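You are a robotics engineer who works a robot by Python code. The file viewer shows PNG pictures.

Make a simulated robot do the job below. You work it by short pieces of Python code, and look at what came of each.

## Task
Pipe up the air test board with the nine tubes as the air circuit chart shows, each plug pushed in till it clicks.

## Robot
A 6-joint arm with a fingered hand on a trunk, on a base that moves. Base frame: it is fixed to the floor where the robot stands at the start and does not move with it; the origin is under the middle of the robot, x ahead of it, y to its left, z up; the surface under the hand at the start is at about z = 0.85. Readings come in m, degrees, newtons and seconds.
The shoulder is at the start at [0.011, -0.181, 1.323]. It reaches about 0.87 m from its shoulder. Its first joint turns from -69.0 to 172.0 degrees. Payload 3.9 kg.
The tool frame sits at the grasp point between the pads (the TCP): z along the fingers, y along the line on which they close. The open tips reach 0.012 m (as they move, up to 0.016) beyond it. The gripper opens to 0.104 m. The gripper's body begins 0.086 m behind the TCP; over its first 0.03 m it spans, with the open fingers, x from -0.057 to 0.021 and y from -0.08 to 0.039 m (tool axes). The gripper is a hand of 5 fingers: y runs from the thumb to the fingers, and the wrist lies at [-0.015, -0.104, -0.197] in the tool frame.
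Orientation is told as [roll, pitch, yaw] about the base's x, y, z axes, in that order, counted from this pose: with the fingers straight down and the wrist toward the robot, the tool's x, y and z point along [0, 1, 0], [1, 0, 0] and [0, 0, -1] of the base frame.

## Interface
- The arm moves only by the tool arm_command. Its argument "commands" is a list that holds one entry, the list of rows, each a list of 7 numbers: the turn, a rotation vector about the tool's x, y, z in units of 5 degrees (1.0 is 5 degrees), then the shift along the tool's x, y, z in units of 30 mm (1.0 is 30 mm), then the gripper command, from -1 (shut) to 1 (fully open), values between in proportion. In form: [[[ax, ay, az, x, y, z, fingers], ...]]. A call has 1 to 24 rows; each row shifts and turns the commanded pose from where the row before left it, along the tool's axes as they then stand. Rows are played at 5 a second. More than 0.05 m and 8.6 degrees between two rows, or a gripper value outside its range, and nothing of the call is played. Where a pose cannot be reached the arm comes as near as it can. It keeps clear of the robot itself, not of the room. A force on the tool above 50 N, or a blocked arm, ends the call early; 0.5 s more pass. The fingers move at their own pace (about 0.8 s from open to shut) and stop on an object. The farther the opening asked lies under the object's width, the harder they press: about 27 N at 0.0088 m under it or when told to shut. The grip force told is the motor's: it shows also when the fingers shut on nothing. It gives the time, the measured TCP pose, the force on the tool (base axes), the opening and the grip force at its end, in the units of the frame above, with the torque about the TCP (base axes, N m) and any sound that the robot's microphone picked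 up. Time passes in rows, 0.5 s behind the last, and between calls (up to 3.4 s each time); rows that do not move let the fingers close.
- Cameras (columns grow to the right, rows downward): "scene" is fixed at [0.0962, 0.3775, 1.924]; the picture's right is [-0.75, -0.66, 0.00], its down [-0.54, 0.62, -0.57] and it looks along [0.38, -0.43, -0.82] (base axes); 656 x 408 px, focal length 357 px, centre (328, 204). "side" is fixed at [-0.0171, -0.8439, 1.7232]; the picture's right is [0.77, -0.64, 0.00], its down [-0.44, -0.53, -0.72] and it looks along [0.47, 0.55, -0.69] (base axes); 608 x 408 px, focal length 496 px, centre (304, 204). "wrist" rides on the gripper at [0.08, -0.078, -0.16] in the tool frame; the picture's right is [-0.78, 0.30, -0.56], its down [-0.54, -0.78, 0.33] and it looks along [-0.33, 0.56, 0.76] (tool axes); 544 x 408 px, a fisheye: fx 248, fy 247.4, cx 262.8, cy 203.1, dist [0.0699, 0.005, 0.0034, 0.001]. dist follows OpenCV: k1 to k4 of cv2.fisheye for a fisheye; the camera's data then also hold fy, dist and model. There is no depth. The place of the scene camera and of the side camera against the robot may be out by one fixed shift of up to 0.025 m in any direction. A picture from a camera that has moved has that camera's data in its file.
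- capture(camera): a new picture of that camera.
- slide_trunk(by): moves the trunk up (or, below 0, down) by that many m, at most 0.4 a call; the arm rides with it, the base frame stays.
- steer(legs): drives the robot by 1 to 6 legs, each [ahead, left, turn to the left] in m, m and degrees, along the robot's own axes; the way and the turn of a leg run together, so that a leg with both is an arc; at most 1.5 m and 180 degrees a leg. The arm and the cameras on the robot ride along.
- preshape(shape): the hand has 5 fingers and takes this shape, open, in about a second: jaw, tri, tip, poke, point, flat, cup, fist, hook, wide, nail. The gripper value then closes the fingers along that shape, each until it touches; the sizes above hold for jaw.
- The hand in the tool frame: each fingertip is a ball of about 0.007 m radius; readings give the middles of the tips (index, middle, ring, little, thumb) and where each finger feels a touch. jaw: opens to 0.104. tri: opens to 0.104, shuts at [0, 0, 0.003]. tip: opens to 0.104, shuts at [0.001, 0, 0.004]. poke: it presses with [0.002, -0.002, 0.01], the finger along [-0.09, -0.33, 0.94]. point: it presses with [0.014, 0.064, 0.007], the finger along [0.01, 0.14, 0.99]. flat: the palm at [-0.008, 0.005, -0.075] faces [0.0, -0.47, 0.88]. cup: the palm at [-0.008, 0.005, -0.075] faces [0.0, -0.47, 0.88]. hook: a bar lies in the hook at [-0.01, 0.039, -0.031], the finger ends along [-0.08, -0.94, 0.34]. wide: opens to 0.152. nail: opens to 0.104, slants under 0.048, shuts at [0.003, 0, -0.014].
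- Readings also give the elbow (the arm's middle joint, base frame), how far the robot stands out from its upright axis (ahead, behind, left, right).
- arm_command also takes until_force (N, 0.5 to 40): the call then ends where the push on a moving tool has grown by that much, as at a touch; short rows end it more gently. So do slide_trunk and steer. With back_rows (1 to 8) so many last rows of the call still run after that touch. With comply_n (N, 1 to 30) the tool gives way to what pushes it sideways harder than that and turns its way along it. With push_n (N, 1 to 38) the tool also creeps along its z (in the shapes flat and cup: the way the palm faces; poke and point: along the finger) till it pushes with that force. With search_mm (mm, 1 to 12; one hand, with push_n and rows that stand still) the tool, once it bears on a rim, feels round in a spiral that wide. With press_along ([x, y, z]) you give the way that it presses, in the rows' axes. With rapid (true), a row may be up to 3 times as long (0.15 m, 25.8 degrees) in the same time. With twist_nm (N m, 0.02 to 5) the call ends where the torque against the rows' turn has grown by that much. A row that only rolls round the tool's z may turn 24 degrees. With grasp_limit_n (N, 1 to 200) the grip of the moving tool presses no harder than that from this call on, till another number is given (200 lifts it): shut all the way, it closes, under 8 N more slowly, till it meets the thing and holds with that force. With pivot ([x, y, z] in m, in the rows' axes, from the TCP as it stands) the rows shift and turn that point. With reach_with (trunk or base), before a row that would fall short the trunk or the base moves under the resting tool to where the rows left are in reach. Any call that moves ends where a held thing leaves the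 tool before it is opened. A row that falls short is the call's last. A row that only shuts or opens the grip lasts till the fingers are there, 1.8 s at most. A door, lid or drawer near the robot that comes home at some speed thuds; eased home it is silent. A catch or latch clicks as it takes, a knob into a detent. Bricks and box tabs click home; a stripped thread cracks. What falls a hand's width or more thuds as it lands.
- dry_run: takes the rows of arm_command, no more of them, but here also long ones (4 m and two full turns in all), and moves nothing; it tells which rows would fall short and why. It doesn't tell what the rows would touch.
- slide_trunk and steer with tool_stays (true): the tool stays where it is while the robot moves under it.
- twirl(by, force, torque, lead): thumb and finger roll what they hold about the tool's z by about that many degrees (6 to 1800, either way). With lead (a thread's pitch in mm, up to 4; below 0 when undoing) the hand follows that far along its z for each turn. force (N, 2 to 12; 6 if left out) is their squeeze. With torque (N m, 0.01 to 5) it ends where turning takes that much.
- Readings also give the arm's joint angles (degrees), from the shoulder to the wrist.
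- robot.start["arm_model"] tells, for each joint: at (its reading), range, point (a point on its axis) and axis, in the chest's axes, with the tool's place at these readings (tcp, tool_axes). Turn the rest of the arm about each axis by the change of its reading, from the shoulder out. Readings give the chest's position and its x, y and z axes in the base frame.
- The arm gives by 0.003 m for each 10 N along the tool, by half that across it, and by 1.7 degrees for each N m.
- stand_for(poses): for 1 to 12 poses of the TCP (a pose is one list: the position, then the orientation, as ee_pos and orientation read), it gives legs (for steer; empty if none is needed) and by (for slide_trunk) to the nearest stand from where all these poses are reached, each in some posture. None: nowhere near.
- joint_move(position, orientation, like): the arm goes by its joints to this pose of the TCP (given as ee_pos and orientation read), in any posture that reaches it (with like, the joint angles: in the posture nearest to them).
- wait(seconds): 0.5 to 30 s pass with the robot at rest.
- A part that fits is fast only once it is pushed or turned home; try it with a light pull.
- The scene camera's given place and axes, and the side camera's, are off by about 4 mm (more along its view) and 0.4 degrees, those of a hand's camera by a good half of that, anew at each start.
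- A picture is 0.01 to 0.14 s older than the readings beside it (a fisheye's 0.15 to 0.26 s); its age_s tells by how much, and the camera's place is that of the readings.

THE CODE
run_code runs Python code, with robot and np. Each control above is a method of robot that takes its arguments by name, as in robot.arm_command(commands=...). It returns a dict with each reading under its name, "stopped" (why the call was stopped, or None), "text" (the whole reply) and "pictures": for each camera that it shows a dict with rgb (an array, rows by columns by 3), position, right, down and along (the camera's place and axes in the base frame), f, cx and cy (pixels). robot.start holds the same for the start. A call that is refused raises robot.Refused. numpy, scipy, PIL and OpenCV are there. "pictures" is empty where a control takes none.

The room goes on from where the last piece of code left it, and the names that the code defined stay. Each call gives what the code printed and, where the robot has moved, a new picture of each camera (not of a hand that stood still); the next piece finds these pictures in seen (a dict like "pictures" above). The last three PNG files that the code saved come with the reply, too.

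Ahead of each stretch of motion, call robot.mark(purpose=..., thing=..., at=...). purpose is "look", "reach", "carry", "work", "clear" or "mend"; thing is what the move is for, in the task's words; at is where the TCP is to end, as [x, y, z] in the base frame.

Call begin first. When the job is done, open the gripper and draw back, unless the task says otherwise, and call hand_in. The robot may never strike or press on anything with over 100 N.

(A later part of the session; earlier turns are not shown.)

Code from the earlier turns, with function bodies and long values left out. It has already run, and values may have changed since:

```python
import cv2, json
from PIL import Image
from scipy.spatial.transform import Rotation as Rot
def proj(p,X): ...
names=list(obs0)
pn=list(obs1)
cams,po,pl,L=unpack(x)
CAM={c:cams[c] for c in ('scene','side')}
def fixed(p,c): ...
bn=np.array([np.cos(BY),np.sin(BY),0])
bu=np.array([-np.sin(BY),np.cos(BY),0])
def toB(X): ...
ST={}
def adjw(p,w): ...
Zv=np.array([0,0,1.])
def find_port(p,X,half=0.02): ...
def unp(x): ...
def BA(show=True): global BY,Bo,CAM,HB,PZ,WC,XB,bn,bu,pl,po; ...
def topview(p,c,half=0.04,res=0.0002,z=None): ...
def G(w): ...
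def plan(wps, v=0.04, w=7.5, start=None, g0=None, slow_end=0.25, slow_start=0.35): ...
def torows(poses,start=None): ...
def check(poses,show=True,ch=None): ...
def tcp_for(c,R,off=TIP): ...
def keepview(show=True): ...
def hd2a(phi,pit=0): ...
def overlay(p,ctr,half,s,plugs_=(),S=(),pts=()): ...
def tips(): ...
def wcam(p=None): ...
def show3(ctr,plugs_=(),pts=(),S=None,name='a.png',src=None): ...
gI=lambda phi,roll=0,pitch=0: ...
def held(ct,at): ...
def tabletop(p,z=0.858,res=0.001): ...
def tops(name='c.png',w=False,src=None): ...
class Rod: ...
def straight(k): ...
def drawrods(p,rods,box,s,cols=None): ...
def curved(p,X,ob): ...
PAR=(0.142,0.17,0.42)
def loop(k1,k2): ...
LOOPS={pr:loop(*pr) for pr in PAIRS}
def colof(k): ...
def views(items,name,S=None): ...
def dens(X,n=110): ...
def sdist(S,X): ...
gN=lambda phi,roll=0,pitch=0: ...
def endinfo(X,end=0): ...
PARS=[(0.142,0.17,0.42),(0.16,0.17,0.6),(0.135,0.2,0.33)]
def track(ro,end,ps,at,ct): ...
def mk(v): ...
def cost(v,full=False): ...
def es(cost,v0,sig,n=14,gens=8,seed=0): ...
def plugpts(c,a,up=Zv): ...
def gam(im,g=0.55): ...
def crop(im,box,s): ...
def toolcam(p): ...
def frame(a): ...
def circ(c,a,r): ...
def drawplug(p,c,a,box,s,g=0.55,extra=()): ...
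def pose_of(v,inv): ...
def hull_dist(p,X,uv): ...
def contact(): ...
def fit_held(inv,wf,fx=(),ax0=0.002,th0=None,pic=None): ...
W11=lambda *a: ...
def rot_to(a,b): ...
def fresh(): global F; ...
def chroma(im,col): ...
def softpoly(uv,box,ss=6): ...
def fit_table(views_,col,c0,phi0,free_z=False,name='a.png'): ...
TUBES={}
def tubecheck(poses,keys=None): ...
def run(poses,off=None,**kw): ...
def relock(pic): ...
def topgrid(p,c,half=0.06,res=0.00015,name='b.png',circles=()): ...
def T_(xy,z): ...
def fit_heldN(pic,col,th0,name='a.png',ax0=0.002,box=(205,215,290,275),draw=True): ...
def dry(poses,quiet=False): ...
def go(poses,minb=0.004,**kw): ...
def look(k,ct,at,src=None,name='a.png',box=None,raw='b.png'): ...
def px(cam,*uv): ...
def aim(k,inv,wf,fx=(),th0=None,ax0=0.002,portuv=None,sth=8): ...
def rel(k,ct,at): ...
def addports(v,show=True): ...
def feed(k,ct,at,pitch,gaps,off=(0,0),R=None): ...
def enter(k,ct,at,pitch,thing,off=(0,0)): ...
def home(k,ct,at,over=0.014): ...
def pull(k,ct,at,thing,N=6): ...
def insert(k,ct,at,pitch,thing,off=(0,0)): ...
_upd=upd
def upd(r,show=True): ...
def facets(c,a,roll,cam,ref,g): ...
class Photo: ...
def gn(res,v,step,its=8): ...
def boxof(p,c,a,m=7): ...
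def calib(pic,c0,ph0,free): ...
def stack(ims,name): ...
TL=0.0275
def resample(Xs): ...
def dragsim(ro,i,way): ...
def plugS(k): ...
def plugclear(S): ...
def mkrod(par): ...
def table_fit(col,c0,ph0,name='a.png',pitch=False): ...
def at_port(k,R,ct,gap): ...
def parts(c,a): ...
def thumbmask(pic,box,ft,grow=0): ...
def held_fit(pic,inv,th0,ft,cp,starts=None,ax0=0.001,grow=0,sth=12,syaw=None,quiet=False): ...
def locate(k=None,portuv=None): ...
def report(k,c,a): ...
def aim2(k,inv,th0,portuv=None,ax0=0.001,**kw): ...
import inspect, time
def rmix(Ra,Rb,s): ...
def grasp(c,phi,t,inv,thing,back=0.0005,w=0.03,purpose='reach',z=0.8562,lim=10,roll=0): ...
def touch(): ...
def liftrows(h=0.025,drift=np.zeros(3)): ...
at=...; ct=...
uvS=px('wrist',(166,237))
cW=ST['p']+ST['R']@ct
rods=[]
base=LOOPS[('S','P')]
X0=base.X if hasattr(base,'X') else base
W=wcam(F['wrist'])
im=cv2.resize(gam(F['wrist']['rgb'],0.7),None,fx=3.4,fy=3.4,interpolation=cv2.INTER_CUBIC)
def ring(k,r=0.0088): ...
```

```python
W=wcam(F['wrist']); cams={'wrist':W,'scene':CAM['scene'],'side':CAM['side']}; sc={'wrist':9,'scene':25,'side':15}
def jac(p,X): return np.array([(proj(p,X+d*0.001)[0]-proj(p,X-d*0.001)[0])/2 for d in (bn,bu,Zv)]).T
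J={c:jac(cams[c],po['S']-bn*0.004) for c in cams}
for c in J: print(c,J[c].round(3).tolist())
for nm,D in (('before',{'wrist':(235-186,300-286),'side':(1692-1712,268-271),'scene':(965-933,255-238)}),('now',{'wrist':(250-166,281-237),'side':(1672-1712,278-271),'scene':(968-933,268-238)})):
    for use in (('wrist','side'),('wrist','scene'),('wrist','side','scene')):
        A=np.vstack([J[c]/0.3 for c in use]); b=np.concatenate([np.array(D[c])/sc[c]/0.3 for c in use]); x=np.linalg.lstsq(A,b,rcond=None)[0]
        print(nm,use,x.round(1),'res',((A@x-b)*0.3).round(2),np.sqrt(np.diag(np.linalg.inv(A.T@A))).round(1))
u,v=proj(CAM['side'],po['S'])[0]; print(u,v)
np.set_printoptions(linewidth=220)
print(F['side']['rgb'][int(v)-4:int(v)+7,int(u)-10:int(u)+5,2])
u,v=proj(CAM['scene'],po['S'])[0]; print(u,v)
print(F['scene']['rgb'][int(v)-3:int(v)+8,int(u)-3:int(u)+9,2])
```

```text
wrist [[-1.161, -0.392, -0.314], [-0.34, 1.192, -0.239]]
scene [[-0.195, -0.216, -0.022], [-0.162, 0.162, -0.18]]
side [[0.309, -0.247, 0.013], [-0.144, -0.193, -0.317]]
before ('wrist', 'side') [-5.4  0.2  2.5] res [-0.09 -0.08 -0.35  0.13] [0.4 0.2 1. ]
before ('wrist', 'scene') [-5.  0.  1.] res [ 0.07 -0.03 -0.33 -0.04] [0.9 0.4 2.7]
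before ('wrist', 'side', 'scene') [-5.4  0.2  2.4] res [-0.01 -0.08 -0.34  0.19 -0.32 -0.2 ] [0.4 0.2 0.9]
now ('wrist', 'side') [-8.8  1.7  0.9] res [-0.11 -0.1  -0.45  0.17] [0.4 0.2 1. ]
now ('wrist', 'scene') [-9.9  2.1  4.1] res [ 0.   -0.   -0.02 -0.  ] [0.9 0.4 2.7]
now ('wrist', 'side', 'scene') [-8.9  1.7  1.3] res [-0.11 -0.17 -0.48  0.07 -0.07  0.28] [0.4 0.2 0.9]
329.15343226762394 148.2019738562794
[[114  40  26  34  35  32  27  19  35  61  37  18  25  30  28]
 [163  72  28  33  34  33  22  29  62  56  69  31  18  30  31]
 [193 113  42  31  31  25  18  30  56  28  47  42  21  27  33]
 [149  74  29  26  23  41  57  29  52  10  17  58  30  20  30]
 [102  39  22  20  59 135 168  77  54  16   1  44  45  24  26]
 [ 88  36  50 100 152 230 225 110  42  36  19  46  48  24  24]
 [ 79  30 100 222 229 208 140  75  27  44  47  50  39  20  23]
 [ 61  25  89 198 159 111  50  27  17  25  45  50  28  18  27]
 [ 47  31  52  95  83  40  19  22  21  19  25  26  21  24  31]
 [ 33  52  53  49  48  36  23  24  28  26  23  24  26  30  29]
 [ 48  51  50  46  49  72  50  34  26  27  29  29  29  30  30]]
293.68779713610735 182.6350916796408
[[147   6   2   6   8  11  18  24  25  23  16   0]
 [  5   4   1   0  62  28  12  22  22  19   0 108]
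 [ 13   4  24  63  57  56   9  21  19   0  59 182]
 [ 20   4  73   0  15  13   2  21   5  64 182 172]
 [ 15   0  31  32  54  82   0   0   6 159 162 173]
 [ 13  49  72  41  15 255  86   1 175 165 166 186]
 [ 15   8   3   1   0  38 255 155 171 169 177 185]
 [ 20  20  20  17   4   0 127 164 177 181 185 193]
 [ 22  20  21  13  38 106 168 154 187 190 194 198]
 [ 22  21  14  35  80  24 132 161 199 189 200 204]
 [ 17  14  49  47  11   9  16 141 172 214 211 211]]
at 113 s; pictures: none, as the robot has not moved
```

```python
def tipto(k,ct,at,rel_mm):
    # turn the in-hand axis so that the tip lies at the measured place
    t=po[k]+(bn*rel_mm[0]+bu*rel_mm[1]+Zv*rel_mm[2])*0.001; tt=ST['R'].T@(t-ST['p']); a=(tt-ct)/np.linalg.norm(tt-ct); return tt-a*TL,a
def probe(k,ct,at,thing,depth=4.0,off=(0,0),N=2.0):
    d=rel(k,ct,at); g0=-d[0]; p0,R0=ST['p'].copy(),ST['R'].copy(); pit=np.arcsin((R0@at)[2])
    gs=[g for g in (g0-3.2,g0-5.7) if g>2.6]+list(np.arange(1.8,-depth-0.01,-1.16)); ps=[]
    for i,g in enumerate(gs):
        s=min(1,(i+1)/2) if gs[0]>2.6 else 1
        ps.append((p0+(bn*(g0-g)+(bu*(off[0]-d[1])+Zv*(off[1]-d[2]))*s+Zv*max(0,-g-1.5)*np.tan(pit))*0.001,R0,-1))
    robot.mark(purpose='work',thing=thing,at=(ps[-1][0]+bn*0.01).tolist())
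    o=check(ps+[(ps[-1][0]+bn*(0.0138-depth/1000)+Zv*TL*np.sin(pit),R0,-1)])
    if o[:,3].min()<0.001 or not dry(ps,True): print('NOT RUN'); return None
    r=run(ps,until_force=N); print('tip',rel(k,ct,at)); return r
ct,at=tipto('S',ct,at,(-8.9,1.7,1.2)); report('S',ct,at); print(ct,at)
r=probe('S',ct,at,'red tube plug into SUPPLY',off=(0,-0.2))
if r: fresh(); relock(F['wrist']); look('S',ct,at,F)
```

```text
tip (n,u,z) mm [-8.9  1.7  1.2] pitch 14.5 yaw -4.8
[0.0003 0.0013 0.0028] [ 0.9366 -0.0023  0.3503]
rows 9 ikerr 0.0000 limit margin 14 maxdq 3 board 0.013 table 0.089 min j4 67 min|j6| 85 end [47, -8, 67, -32, -85, 111]
t 115.5 p [0.671, -0.1185, 0.9434] o [35.6, 18.1, -93.8] F [-0.5, 0.5, 0.6] w 0.017 5.4 q [44, -9, 70, -32, -85, 110] | touch: [[0.0006, 0.0068, 0.0021], -, -, -, [0.0024, -0.0088, 0.0031]] / joints allow a turn about the tool's z of: [70.0, -260.0] / stopped in row 7: the force on the tool changed by as much as was asked; the commanded pose now lies on the row's line, as far along as the tool got
   off goal mm [-1.4 -2.1 -2.1] deg [0.3 0.1 0.1]
tip [ 2.7 -2.1 -1.7]
at 115 s; pictures: scene, wrist, side, a.png
```

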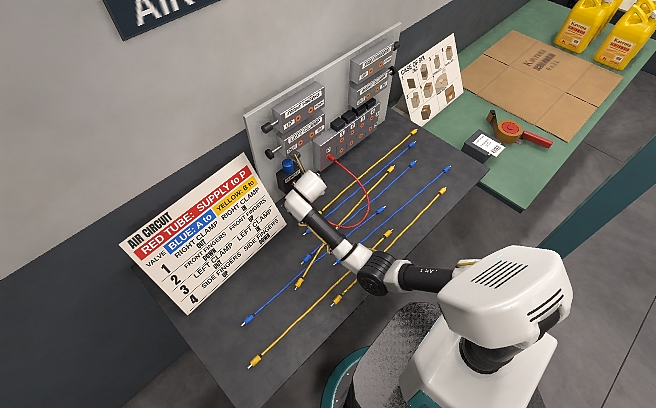

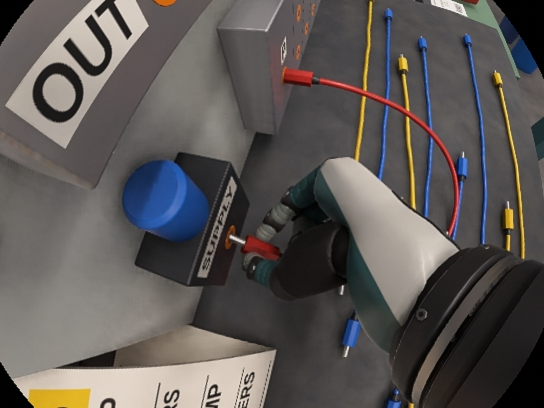

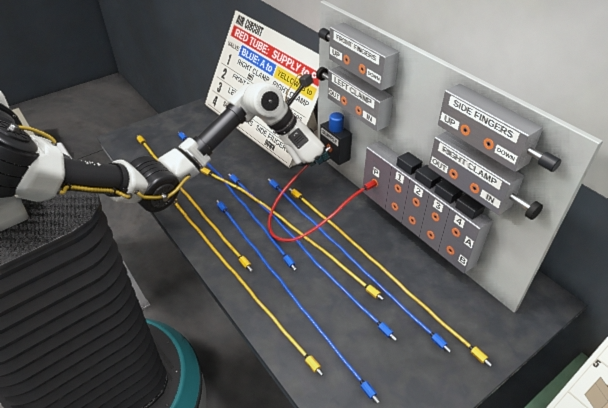

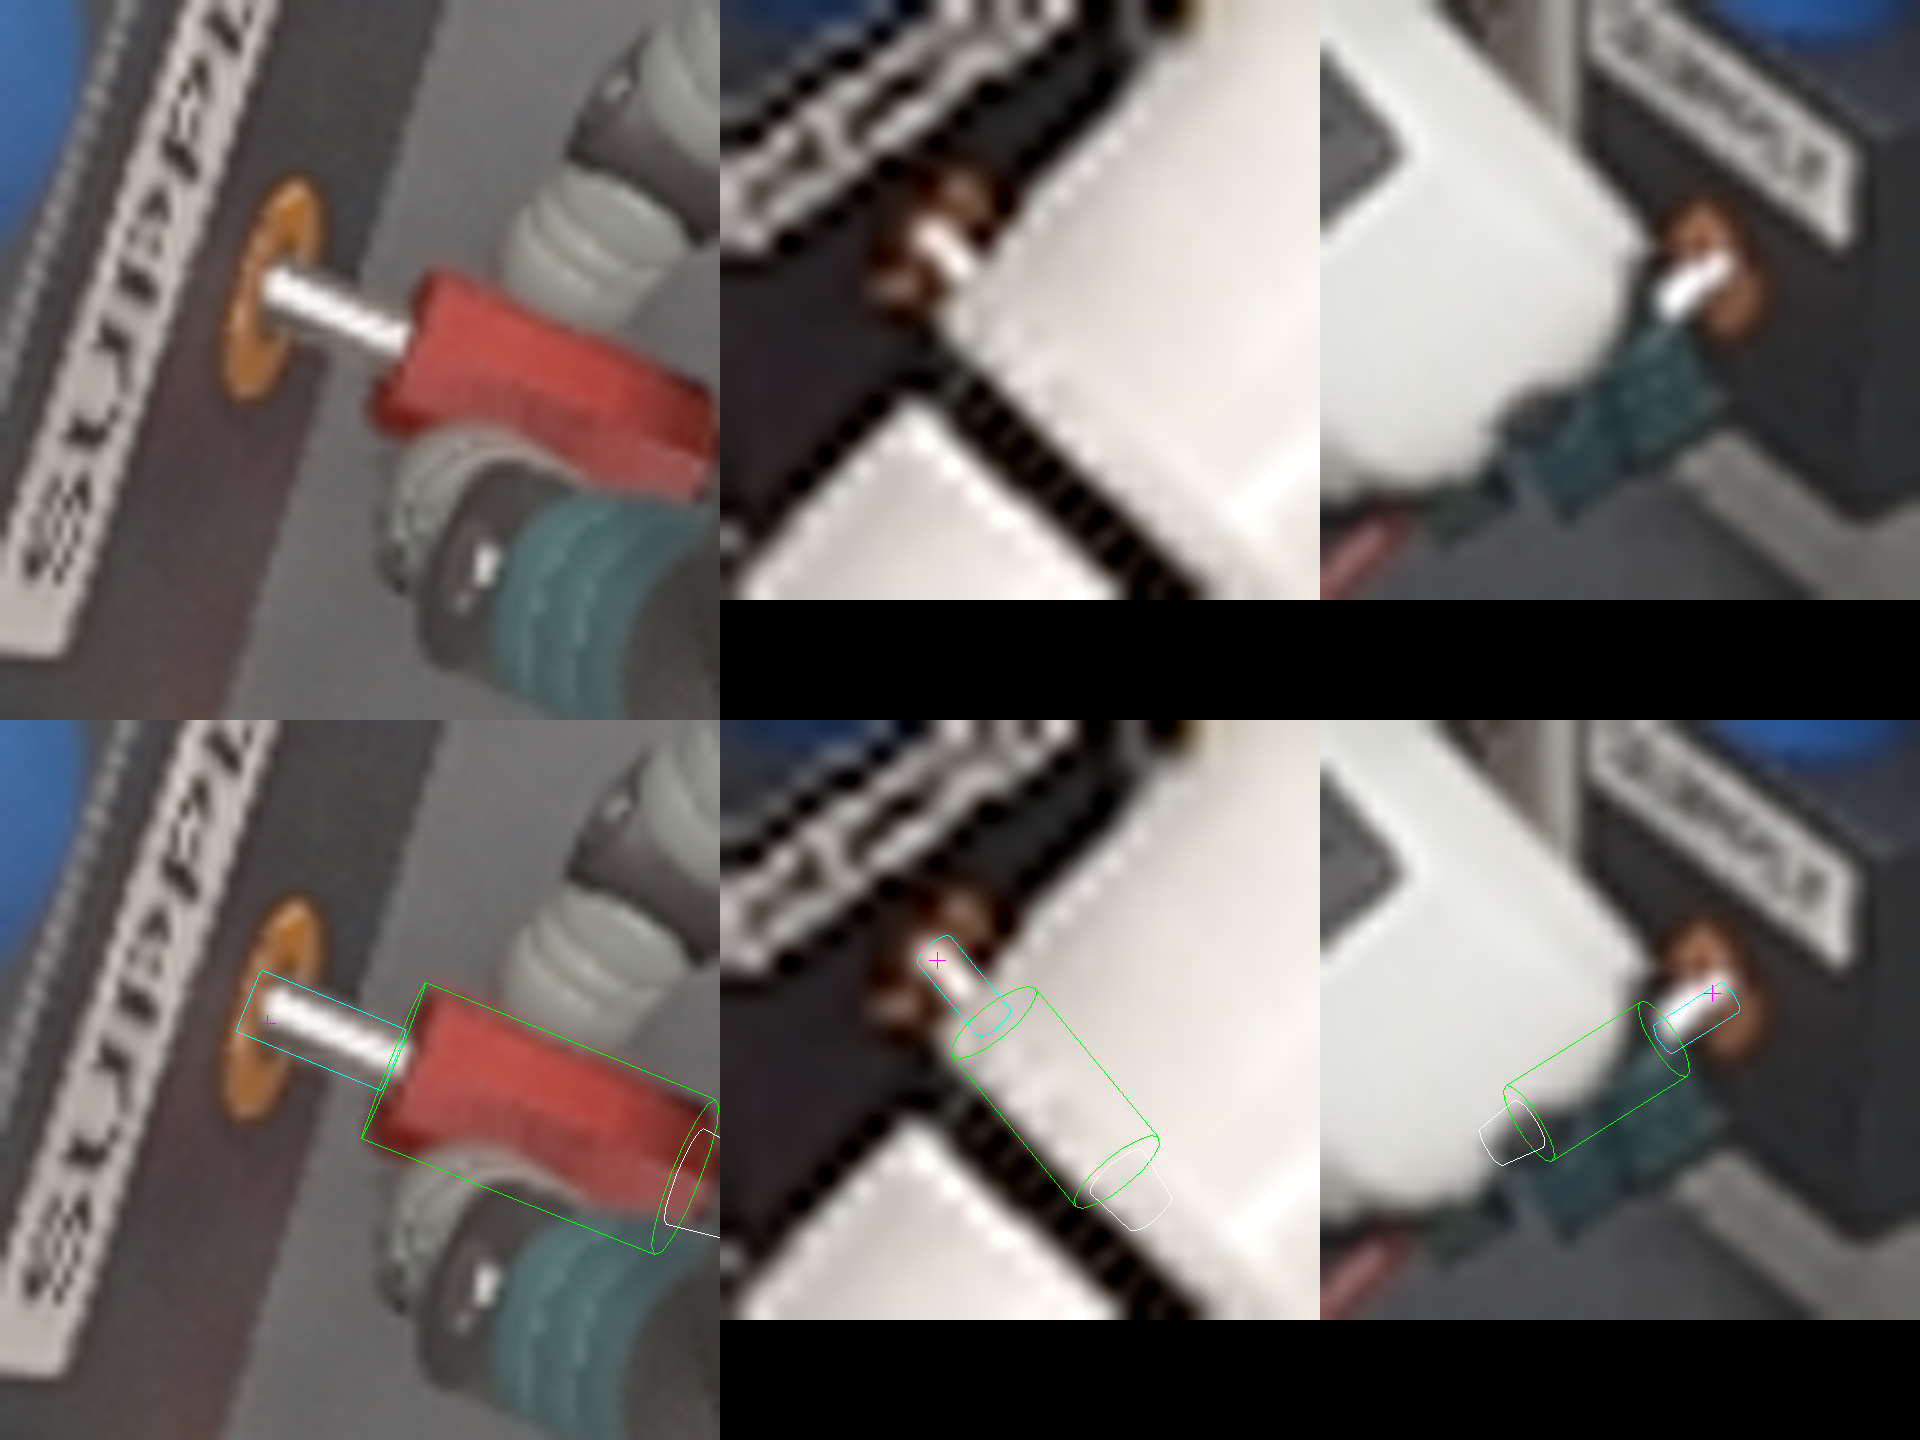

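```python
uvS=px('wrist',(273,288)); locate('S',uvS)
(c2,a2),im=held_fit(F['wrist'],False,18,np.array(ST['r']['fingertips'])[4],np.array([0.0012,0,0.003]),ax0=-0.001); stack([im],'b.png'); report('S',c2,a2); look('S',c2,a2,F)
print('centre rel port',((toB(ST['p']+ST['R']@c2)-toB(po['S']))*1000).round(1))
```

```text
hand [ 0.671  -0.1167  0.9436] shift [ 0.1  1.5 -0.1] ['S']
held [ 0.   0.9  2.4 11.8 -2.3  3.4] cost 0.228 [(np.float64(1.0), np.float64(12.2), np.float64(-1.2)), (np.float64(1.0), np.float64(10.3), np.float64(-2.1)), (np.float64(1.0), np.float64(13.3), np.float64(-2.5)), (np.float64(1.0), np.float64(12.0), np.float64(-3.2)), (np.float64(1.02), np.float64(11.2), np.float64(-2.5))]
tip (n,u,z) mm [ 0.8 -0.2  2.8] pitch 23.4 yaw -5.5
centre rel port [[-24.3   2.2  -8.1]]
at 115 s; pictures: b.png, a.png
```

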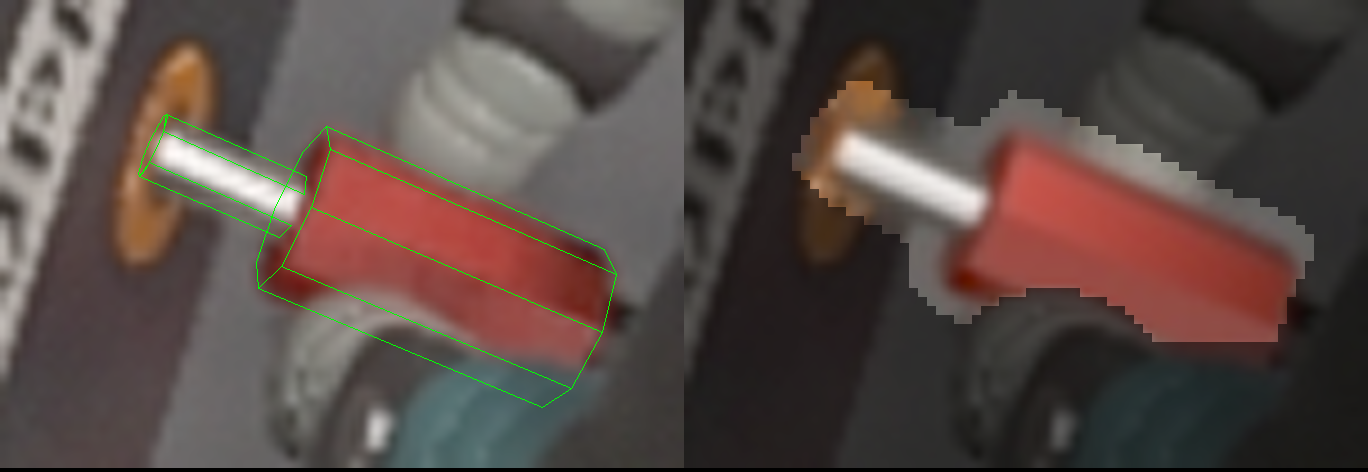

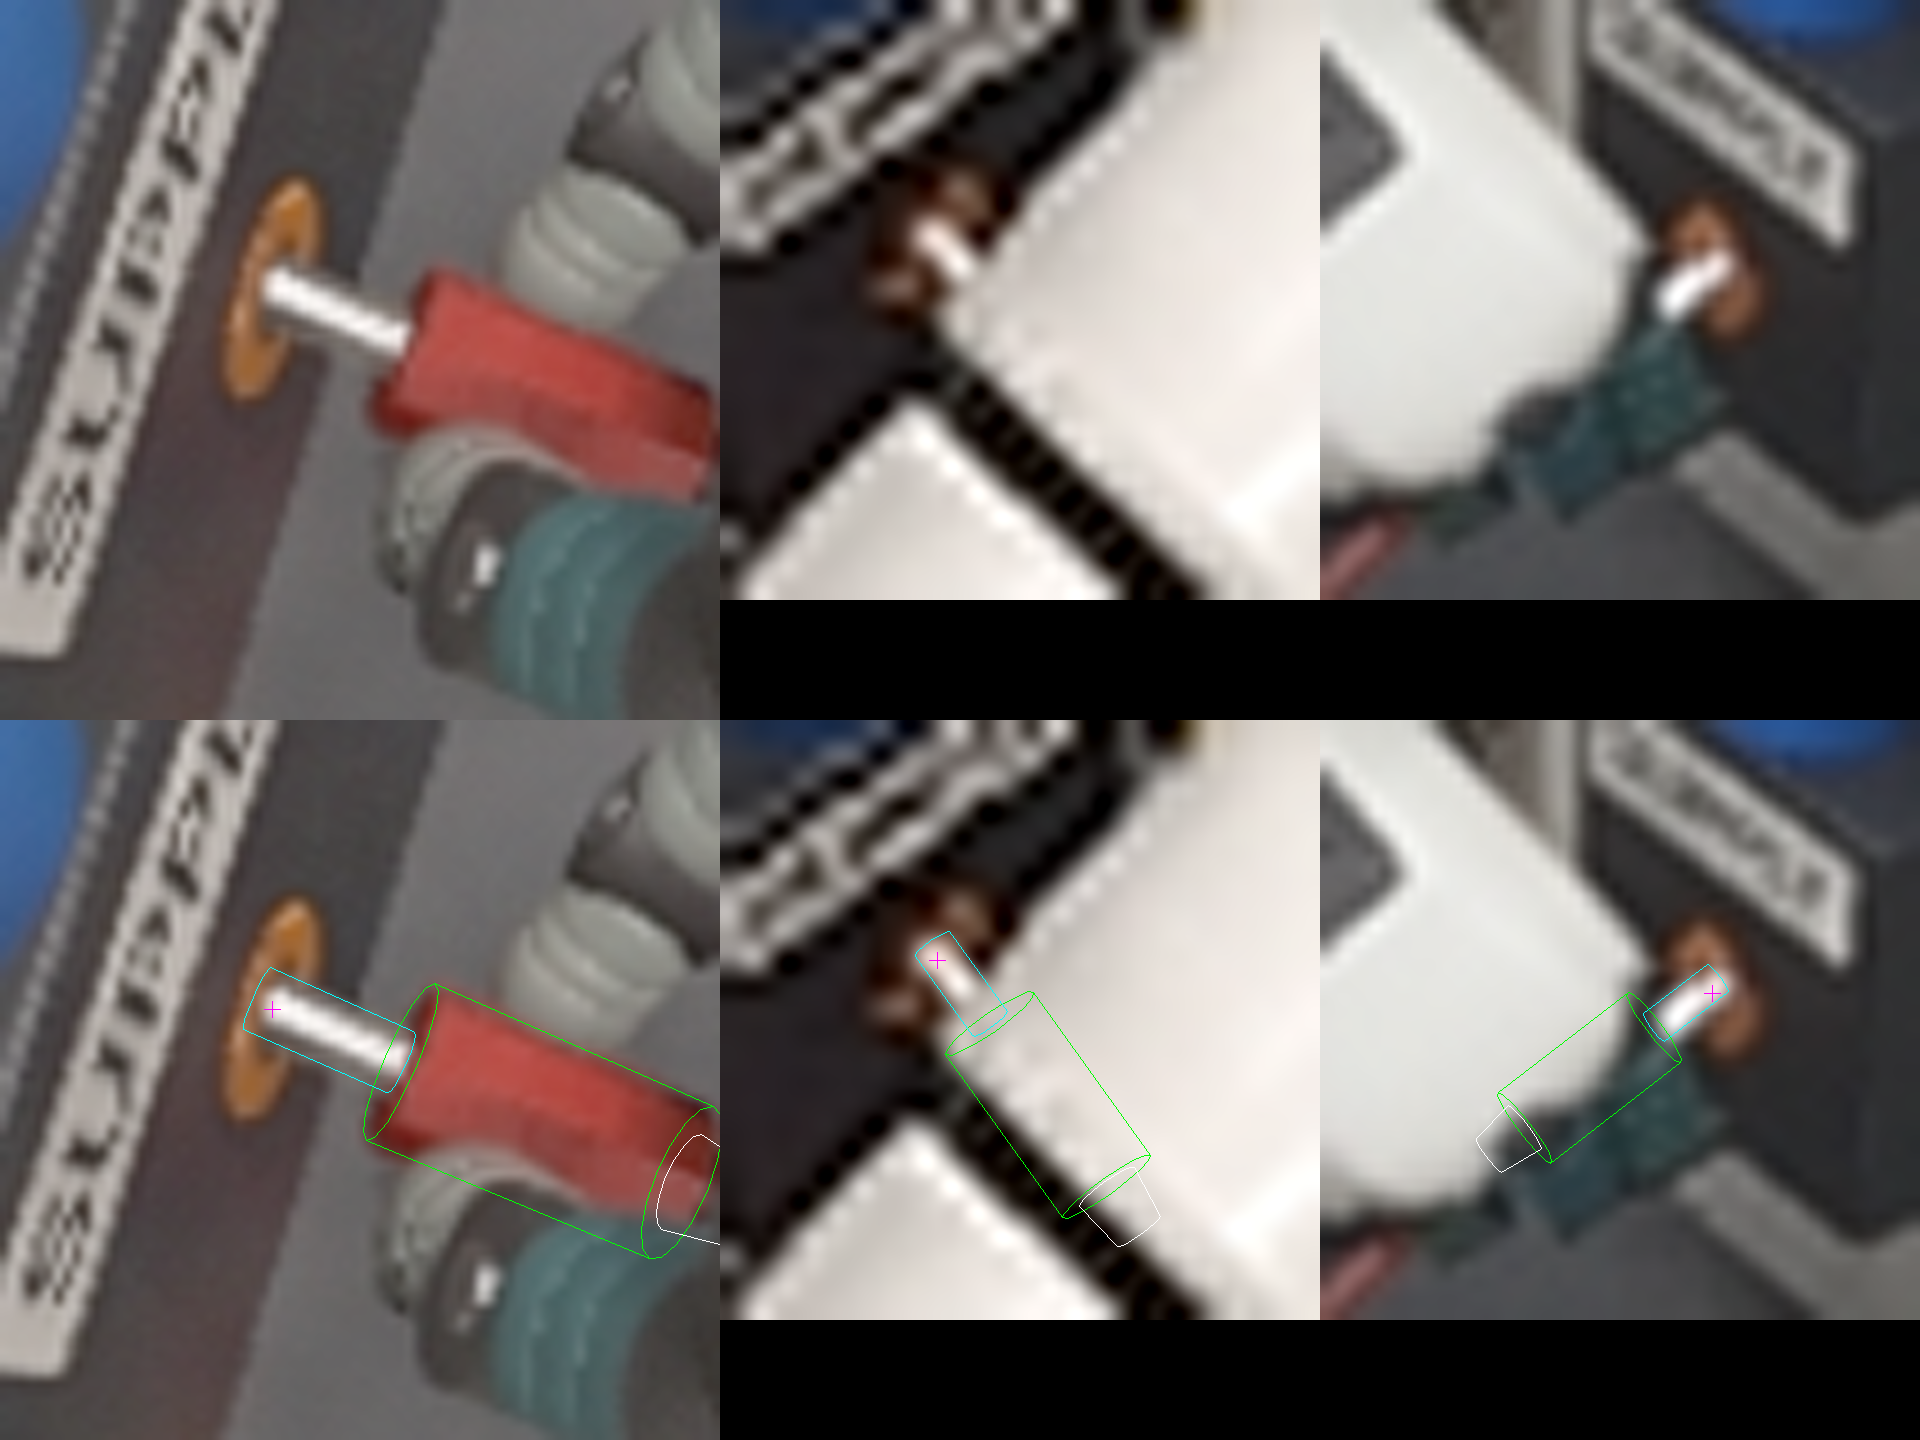

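```python
p0,R0=ST['p'].copy(),ST['R'].copy()
ps=[(p0+(bn*n+Zv*z-bu*2.0*z/8.2)*0.001,R0,-1) for n,z in ((0.6,1.0),(0.8,2.6),(1.0,4.4),(1.4,6.0),(2.0,7.3),(2.9,8.0),(4.0,8.2),(5.1,8.2))]
robot.mark(purpose='work',thing='red tube plug into SUPPLY',at=(ps[-1][0]+bn*0.005).tolist())
r=go(ps,minb=0.002,until_force=3.5)
ct=c2; at=ST['R'].T@bn; print(rel('S',ct,at))
fresh(); relock(F['wrist']); look('S',ct,at,F)
```

```text
rows 8 ikerr 0.0000 limit margin 14 maxdq 0 board 0.019 table 0.088 min j4 69 min|j6| 85 end [46, -8, 69, -32, -86, 110]
t 117.9 p [0.6724, -0.1215, 0.9532] o [35.6, 18.1, -93.8] F [-1.5, -0.5, -1.1] w 0.0128 9.8 q [45, -9, 70, -32, -86, 109] | touch: [[0.0011, 0.0072, 0.0031], -, -, -, [0.0028, -0.0067, 0.0034]] / joints allow a turn about the tool's z of: [70.0, -260.0] / stopped in row 8: the force on the tool changed by as much as was asked; the commanded pose now lies on the row's line, as far along as the tool got
   off goal mm [-3.6 -2.5  1.4] deg [ 41.8 -15.6 -95.3]
[ 4.4 -3.   1.4]
at 118 s; pictures: scene, wrist, side, a.png
```

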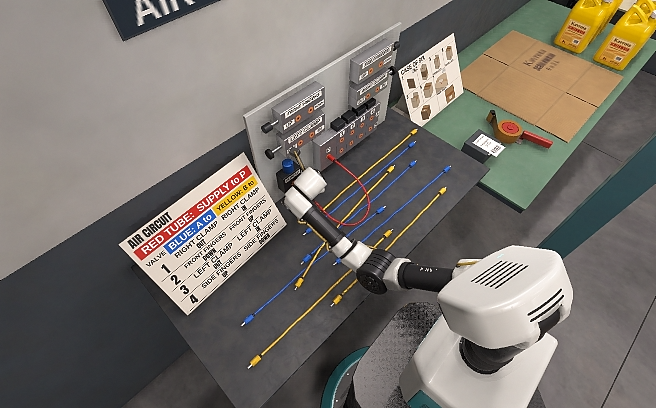

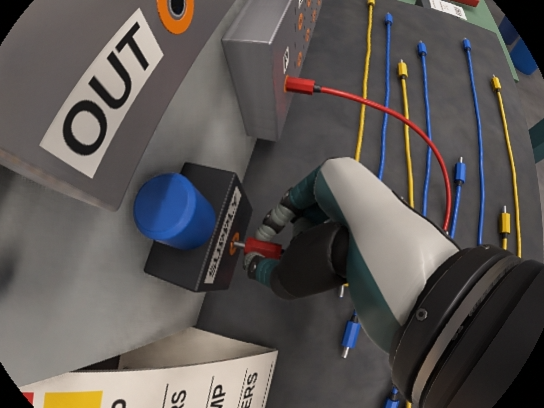

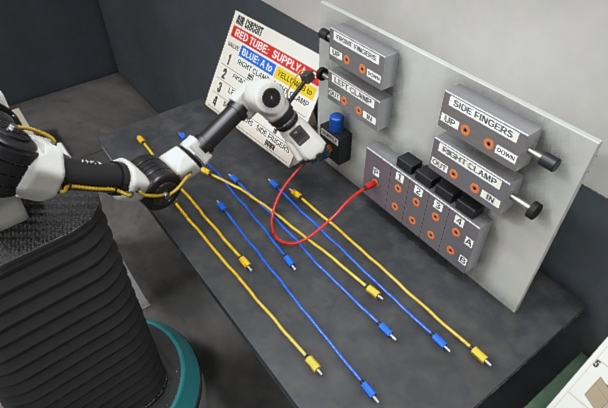

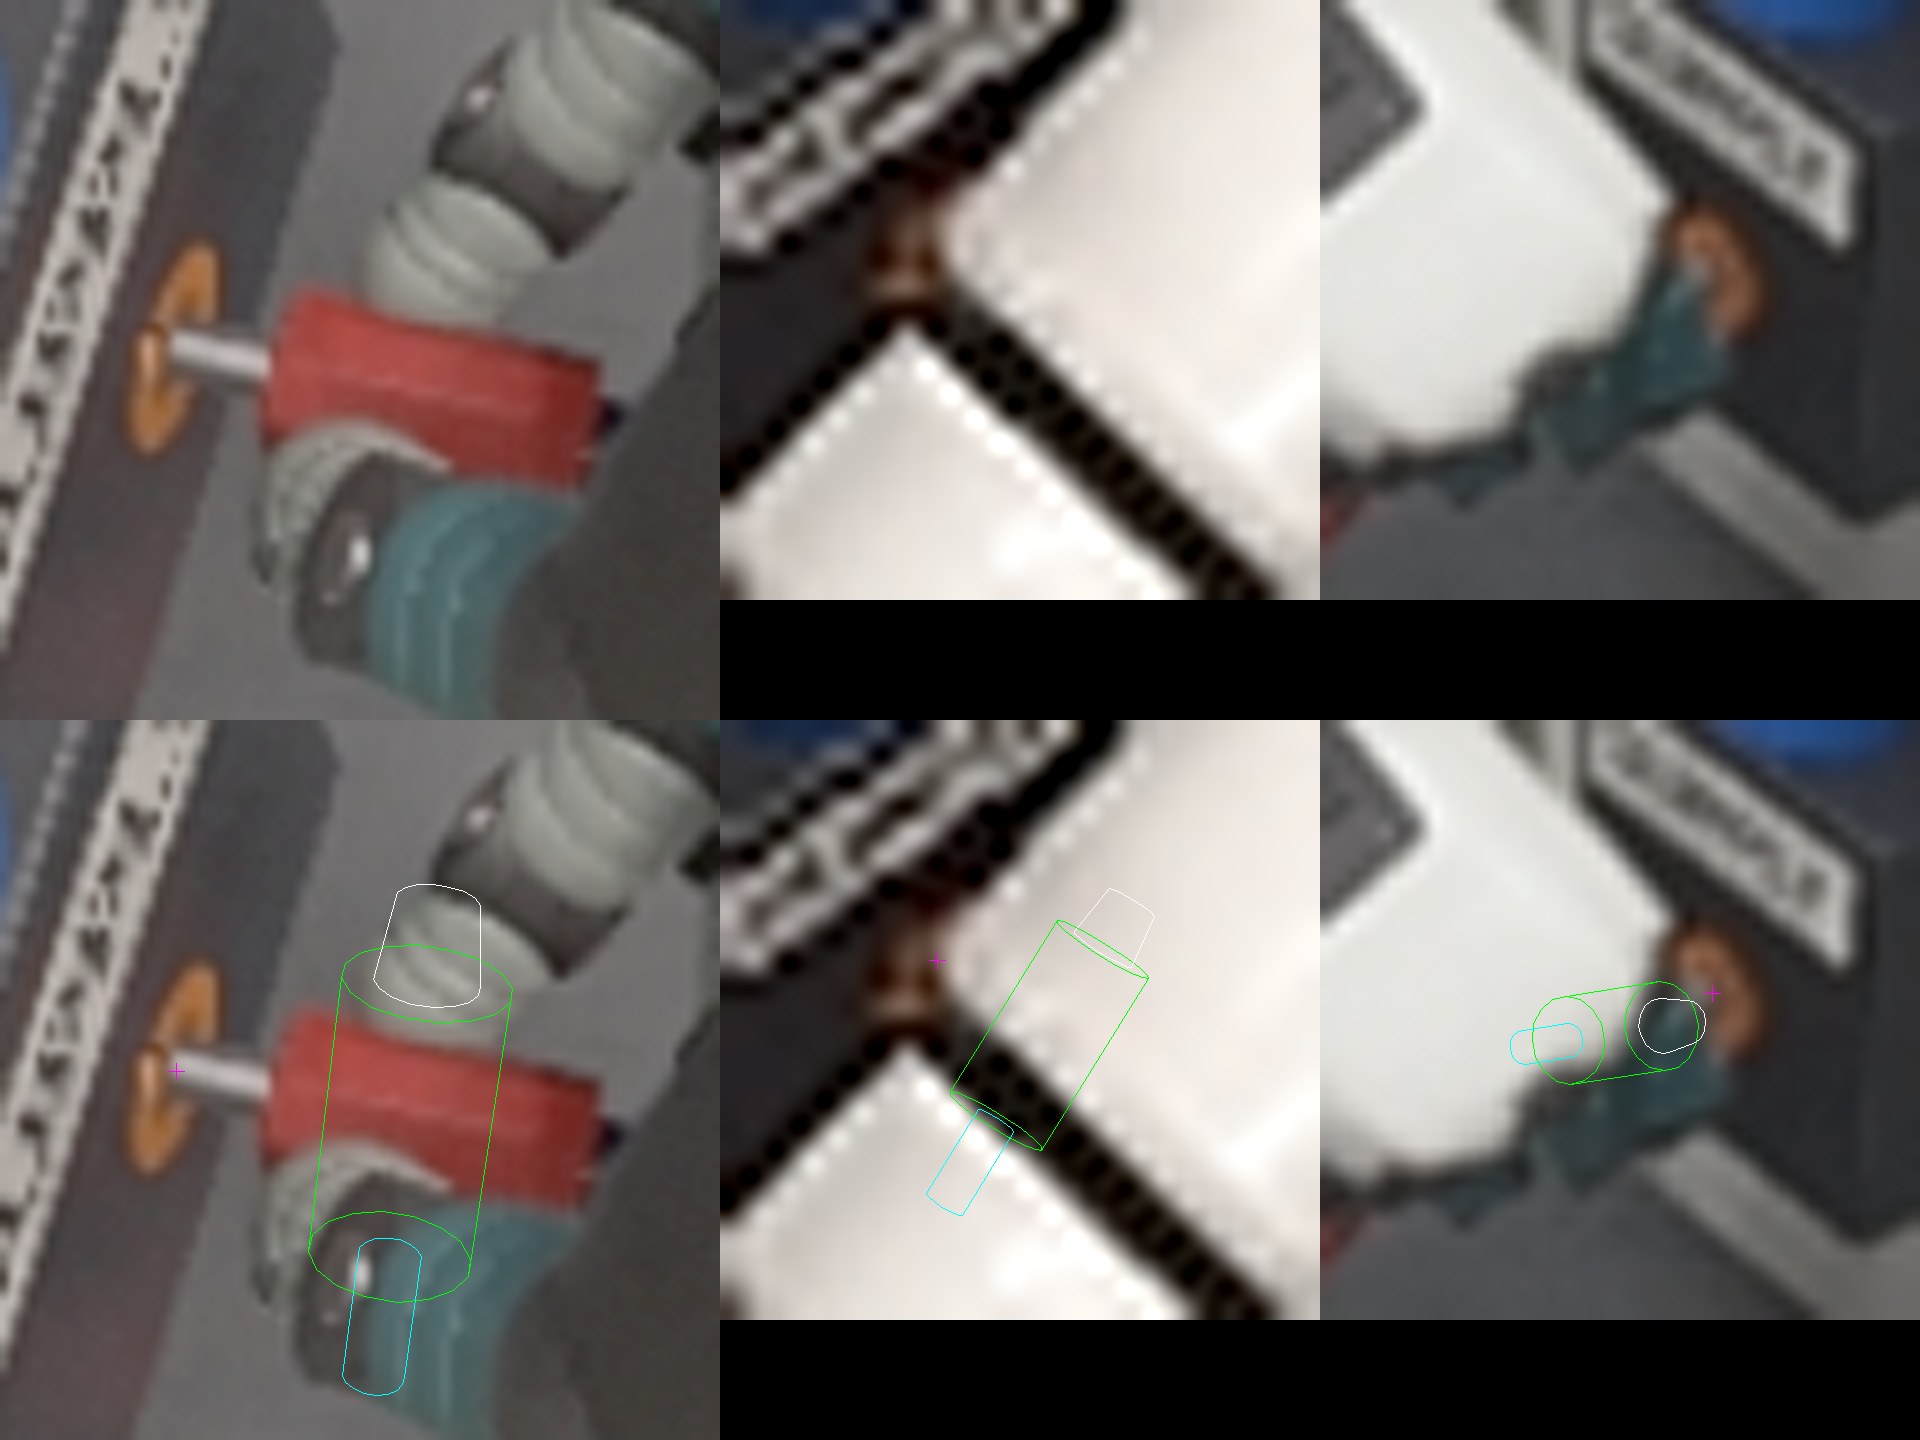

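```python
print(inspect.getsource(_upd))
import types
used=set()
for n_,f_ in list(globals().items()):
    fs=[f_] if isinstance(f_,types.FunctionType) else ([x for x in vars(f_).values() if isinstance(x,types.FunctionType)] if isinstance(f_,type) and f_.__name__ in('Rod','Photo') else [])
    for ff in fs:
        if ff.__globals__ is globals():
            st_=[ff.__code__]
            while st_:
                co=st_.pop(); 
                import dis
                used|={i.argval for i in dis.get_instructions(co) if i.opname=='LOAD_GLOBAL'}; st_+=[k for k in co.co_consts if isinstance(k,types.CodeType)]
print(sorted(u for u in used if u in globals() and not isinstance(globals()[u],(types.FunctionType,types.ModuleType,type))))
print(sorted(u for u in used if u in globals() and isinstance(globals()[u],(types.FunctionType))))
```

```text
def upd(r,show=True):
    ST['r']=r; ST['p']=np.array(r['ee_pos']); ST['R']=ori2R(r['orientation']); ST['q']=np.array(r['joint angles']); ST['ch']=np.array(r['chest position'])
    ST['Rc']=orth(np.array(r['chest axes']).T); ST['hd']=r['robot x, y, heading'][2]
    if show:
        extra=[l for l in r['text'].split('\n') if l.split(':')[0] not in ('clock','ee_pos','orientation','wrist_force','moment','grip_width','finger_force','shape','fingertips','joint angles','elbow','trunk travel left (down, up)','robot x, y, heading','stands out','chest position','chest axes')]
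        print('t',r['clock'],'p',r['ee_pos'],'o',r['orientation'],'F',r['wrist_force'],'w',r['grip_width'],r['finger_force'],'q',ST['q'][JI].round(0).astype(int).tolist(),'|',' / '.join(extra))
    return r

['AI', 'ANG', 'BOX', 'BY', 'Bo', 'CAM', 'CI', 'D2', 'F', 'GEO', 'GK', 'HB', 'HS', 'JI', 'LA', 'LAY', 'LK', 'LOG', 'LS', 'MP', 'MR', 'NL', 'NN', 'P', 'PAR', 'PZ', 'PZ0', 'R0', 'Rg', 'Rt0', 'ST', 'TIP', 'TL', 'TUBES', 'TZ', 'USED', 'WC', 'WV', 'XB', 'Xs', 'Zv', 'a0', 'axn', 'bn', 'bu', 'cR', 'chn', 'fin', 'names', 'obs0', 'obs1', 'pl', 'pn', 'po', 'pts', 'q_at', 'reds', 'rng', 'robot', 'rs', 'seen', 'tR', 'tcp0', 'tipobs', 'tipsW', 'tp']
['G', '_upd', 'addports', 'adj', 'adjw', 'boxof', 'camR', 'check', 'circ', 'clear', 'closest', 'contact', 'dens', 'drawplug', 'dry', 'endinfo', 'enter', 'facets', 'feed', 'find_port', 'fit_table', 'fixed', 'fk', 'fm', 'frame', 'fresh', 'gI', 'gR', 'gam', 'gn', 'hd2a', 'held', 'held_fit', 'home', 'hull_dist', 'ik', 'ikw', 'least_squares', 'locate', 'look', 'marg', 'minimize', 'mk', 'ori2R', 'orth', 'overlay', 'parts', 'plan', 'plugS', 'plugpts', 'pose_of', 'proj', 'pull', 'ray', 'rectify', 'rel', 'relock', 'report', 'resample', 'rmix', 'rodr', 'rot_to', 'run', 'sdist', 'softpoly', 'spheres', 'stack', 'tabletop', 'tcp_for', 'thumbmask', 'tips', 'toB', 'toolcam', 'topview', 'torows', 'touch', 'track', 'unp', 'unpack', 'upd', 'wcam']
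at 118 s; pictures: none, as the robot has not moved
```

```python
R0=np.array([[0,1,0],[1,0,0],[0,0,-1.]])
_upd(ST['r']); Rr=ST['R'].copy(); relock(F['wrist']); print(np.degrees(Rot.from_matrix(Rr.T@ST['R']).magnitude()),ST['p'])
uvS=px('wrist',(176,347)); locate('S',uvS)
(c2,a2),im=held_fit(F['wrist'],False,38,np.array(ST['r']['fingertips'])[4],np.array([0.0015,0,0.003]),ax0=-0.001); stack([im],'b.png'); report('S',c2,a2); look('S',c2,a2,F)
print('centre rel port',((toB(ST['p']+ST['R']@c2)-toB(po['S']))*1000).round(1), ST['r']['moment'])
```

```text
t 117.9 p [0.6724, -0.1215, 0.9532] o [35.6, 18.1, -93.8] F [-1.5, -0.5, -1.1] w 0.0128 9.8 q [45, -9, 70, -32, -86, 109] | touch: [[0.0011, 0.0072, 0.0031], -, -, -, [0.0028, -0.0067, 0.0034]] / joints allow a turn about the tool's z of: [70.0, -260.0] / stopped in row 8: the force on the tool changed by as much as was asked; the commanded pose now lies on the row's line, as far along as the tool got
0.13143560789018524 [ 0.6732 -0.1202  0.9539]
hand [ 0.6731 -0.1199  0.9536] shift [0.3 0.9 0. ] ['S']
held [-1.3  0.1 -1.  57.   6.5  3.6] cost 0.146 [(np.float64(1.0), np.float64(56.5), np.float64(6.4)), (np.float64(1.0), np.float64(57.3), np.float64(6.7)), (np.float64(1.01), np.float64(57.3), np.float64(6.4)), (np.float64(1.01), np.float64(57.0), np.float64(6.6)), (np.float64(1.5), np.float64(25.3), np.float64(-5.8))]
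tip (n,u,z) mm [ 0.4 -0.6 -6.4] pitch -22.3 yaw 0.3
centre rel port [[-25.1  -0.7   4. ]] [0.0, 0.02, 0.03]
at 118 s; pictures: b.png, a.png
```

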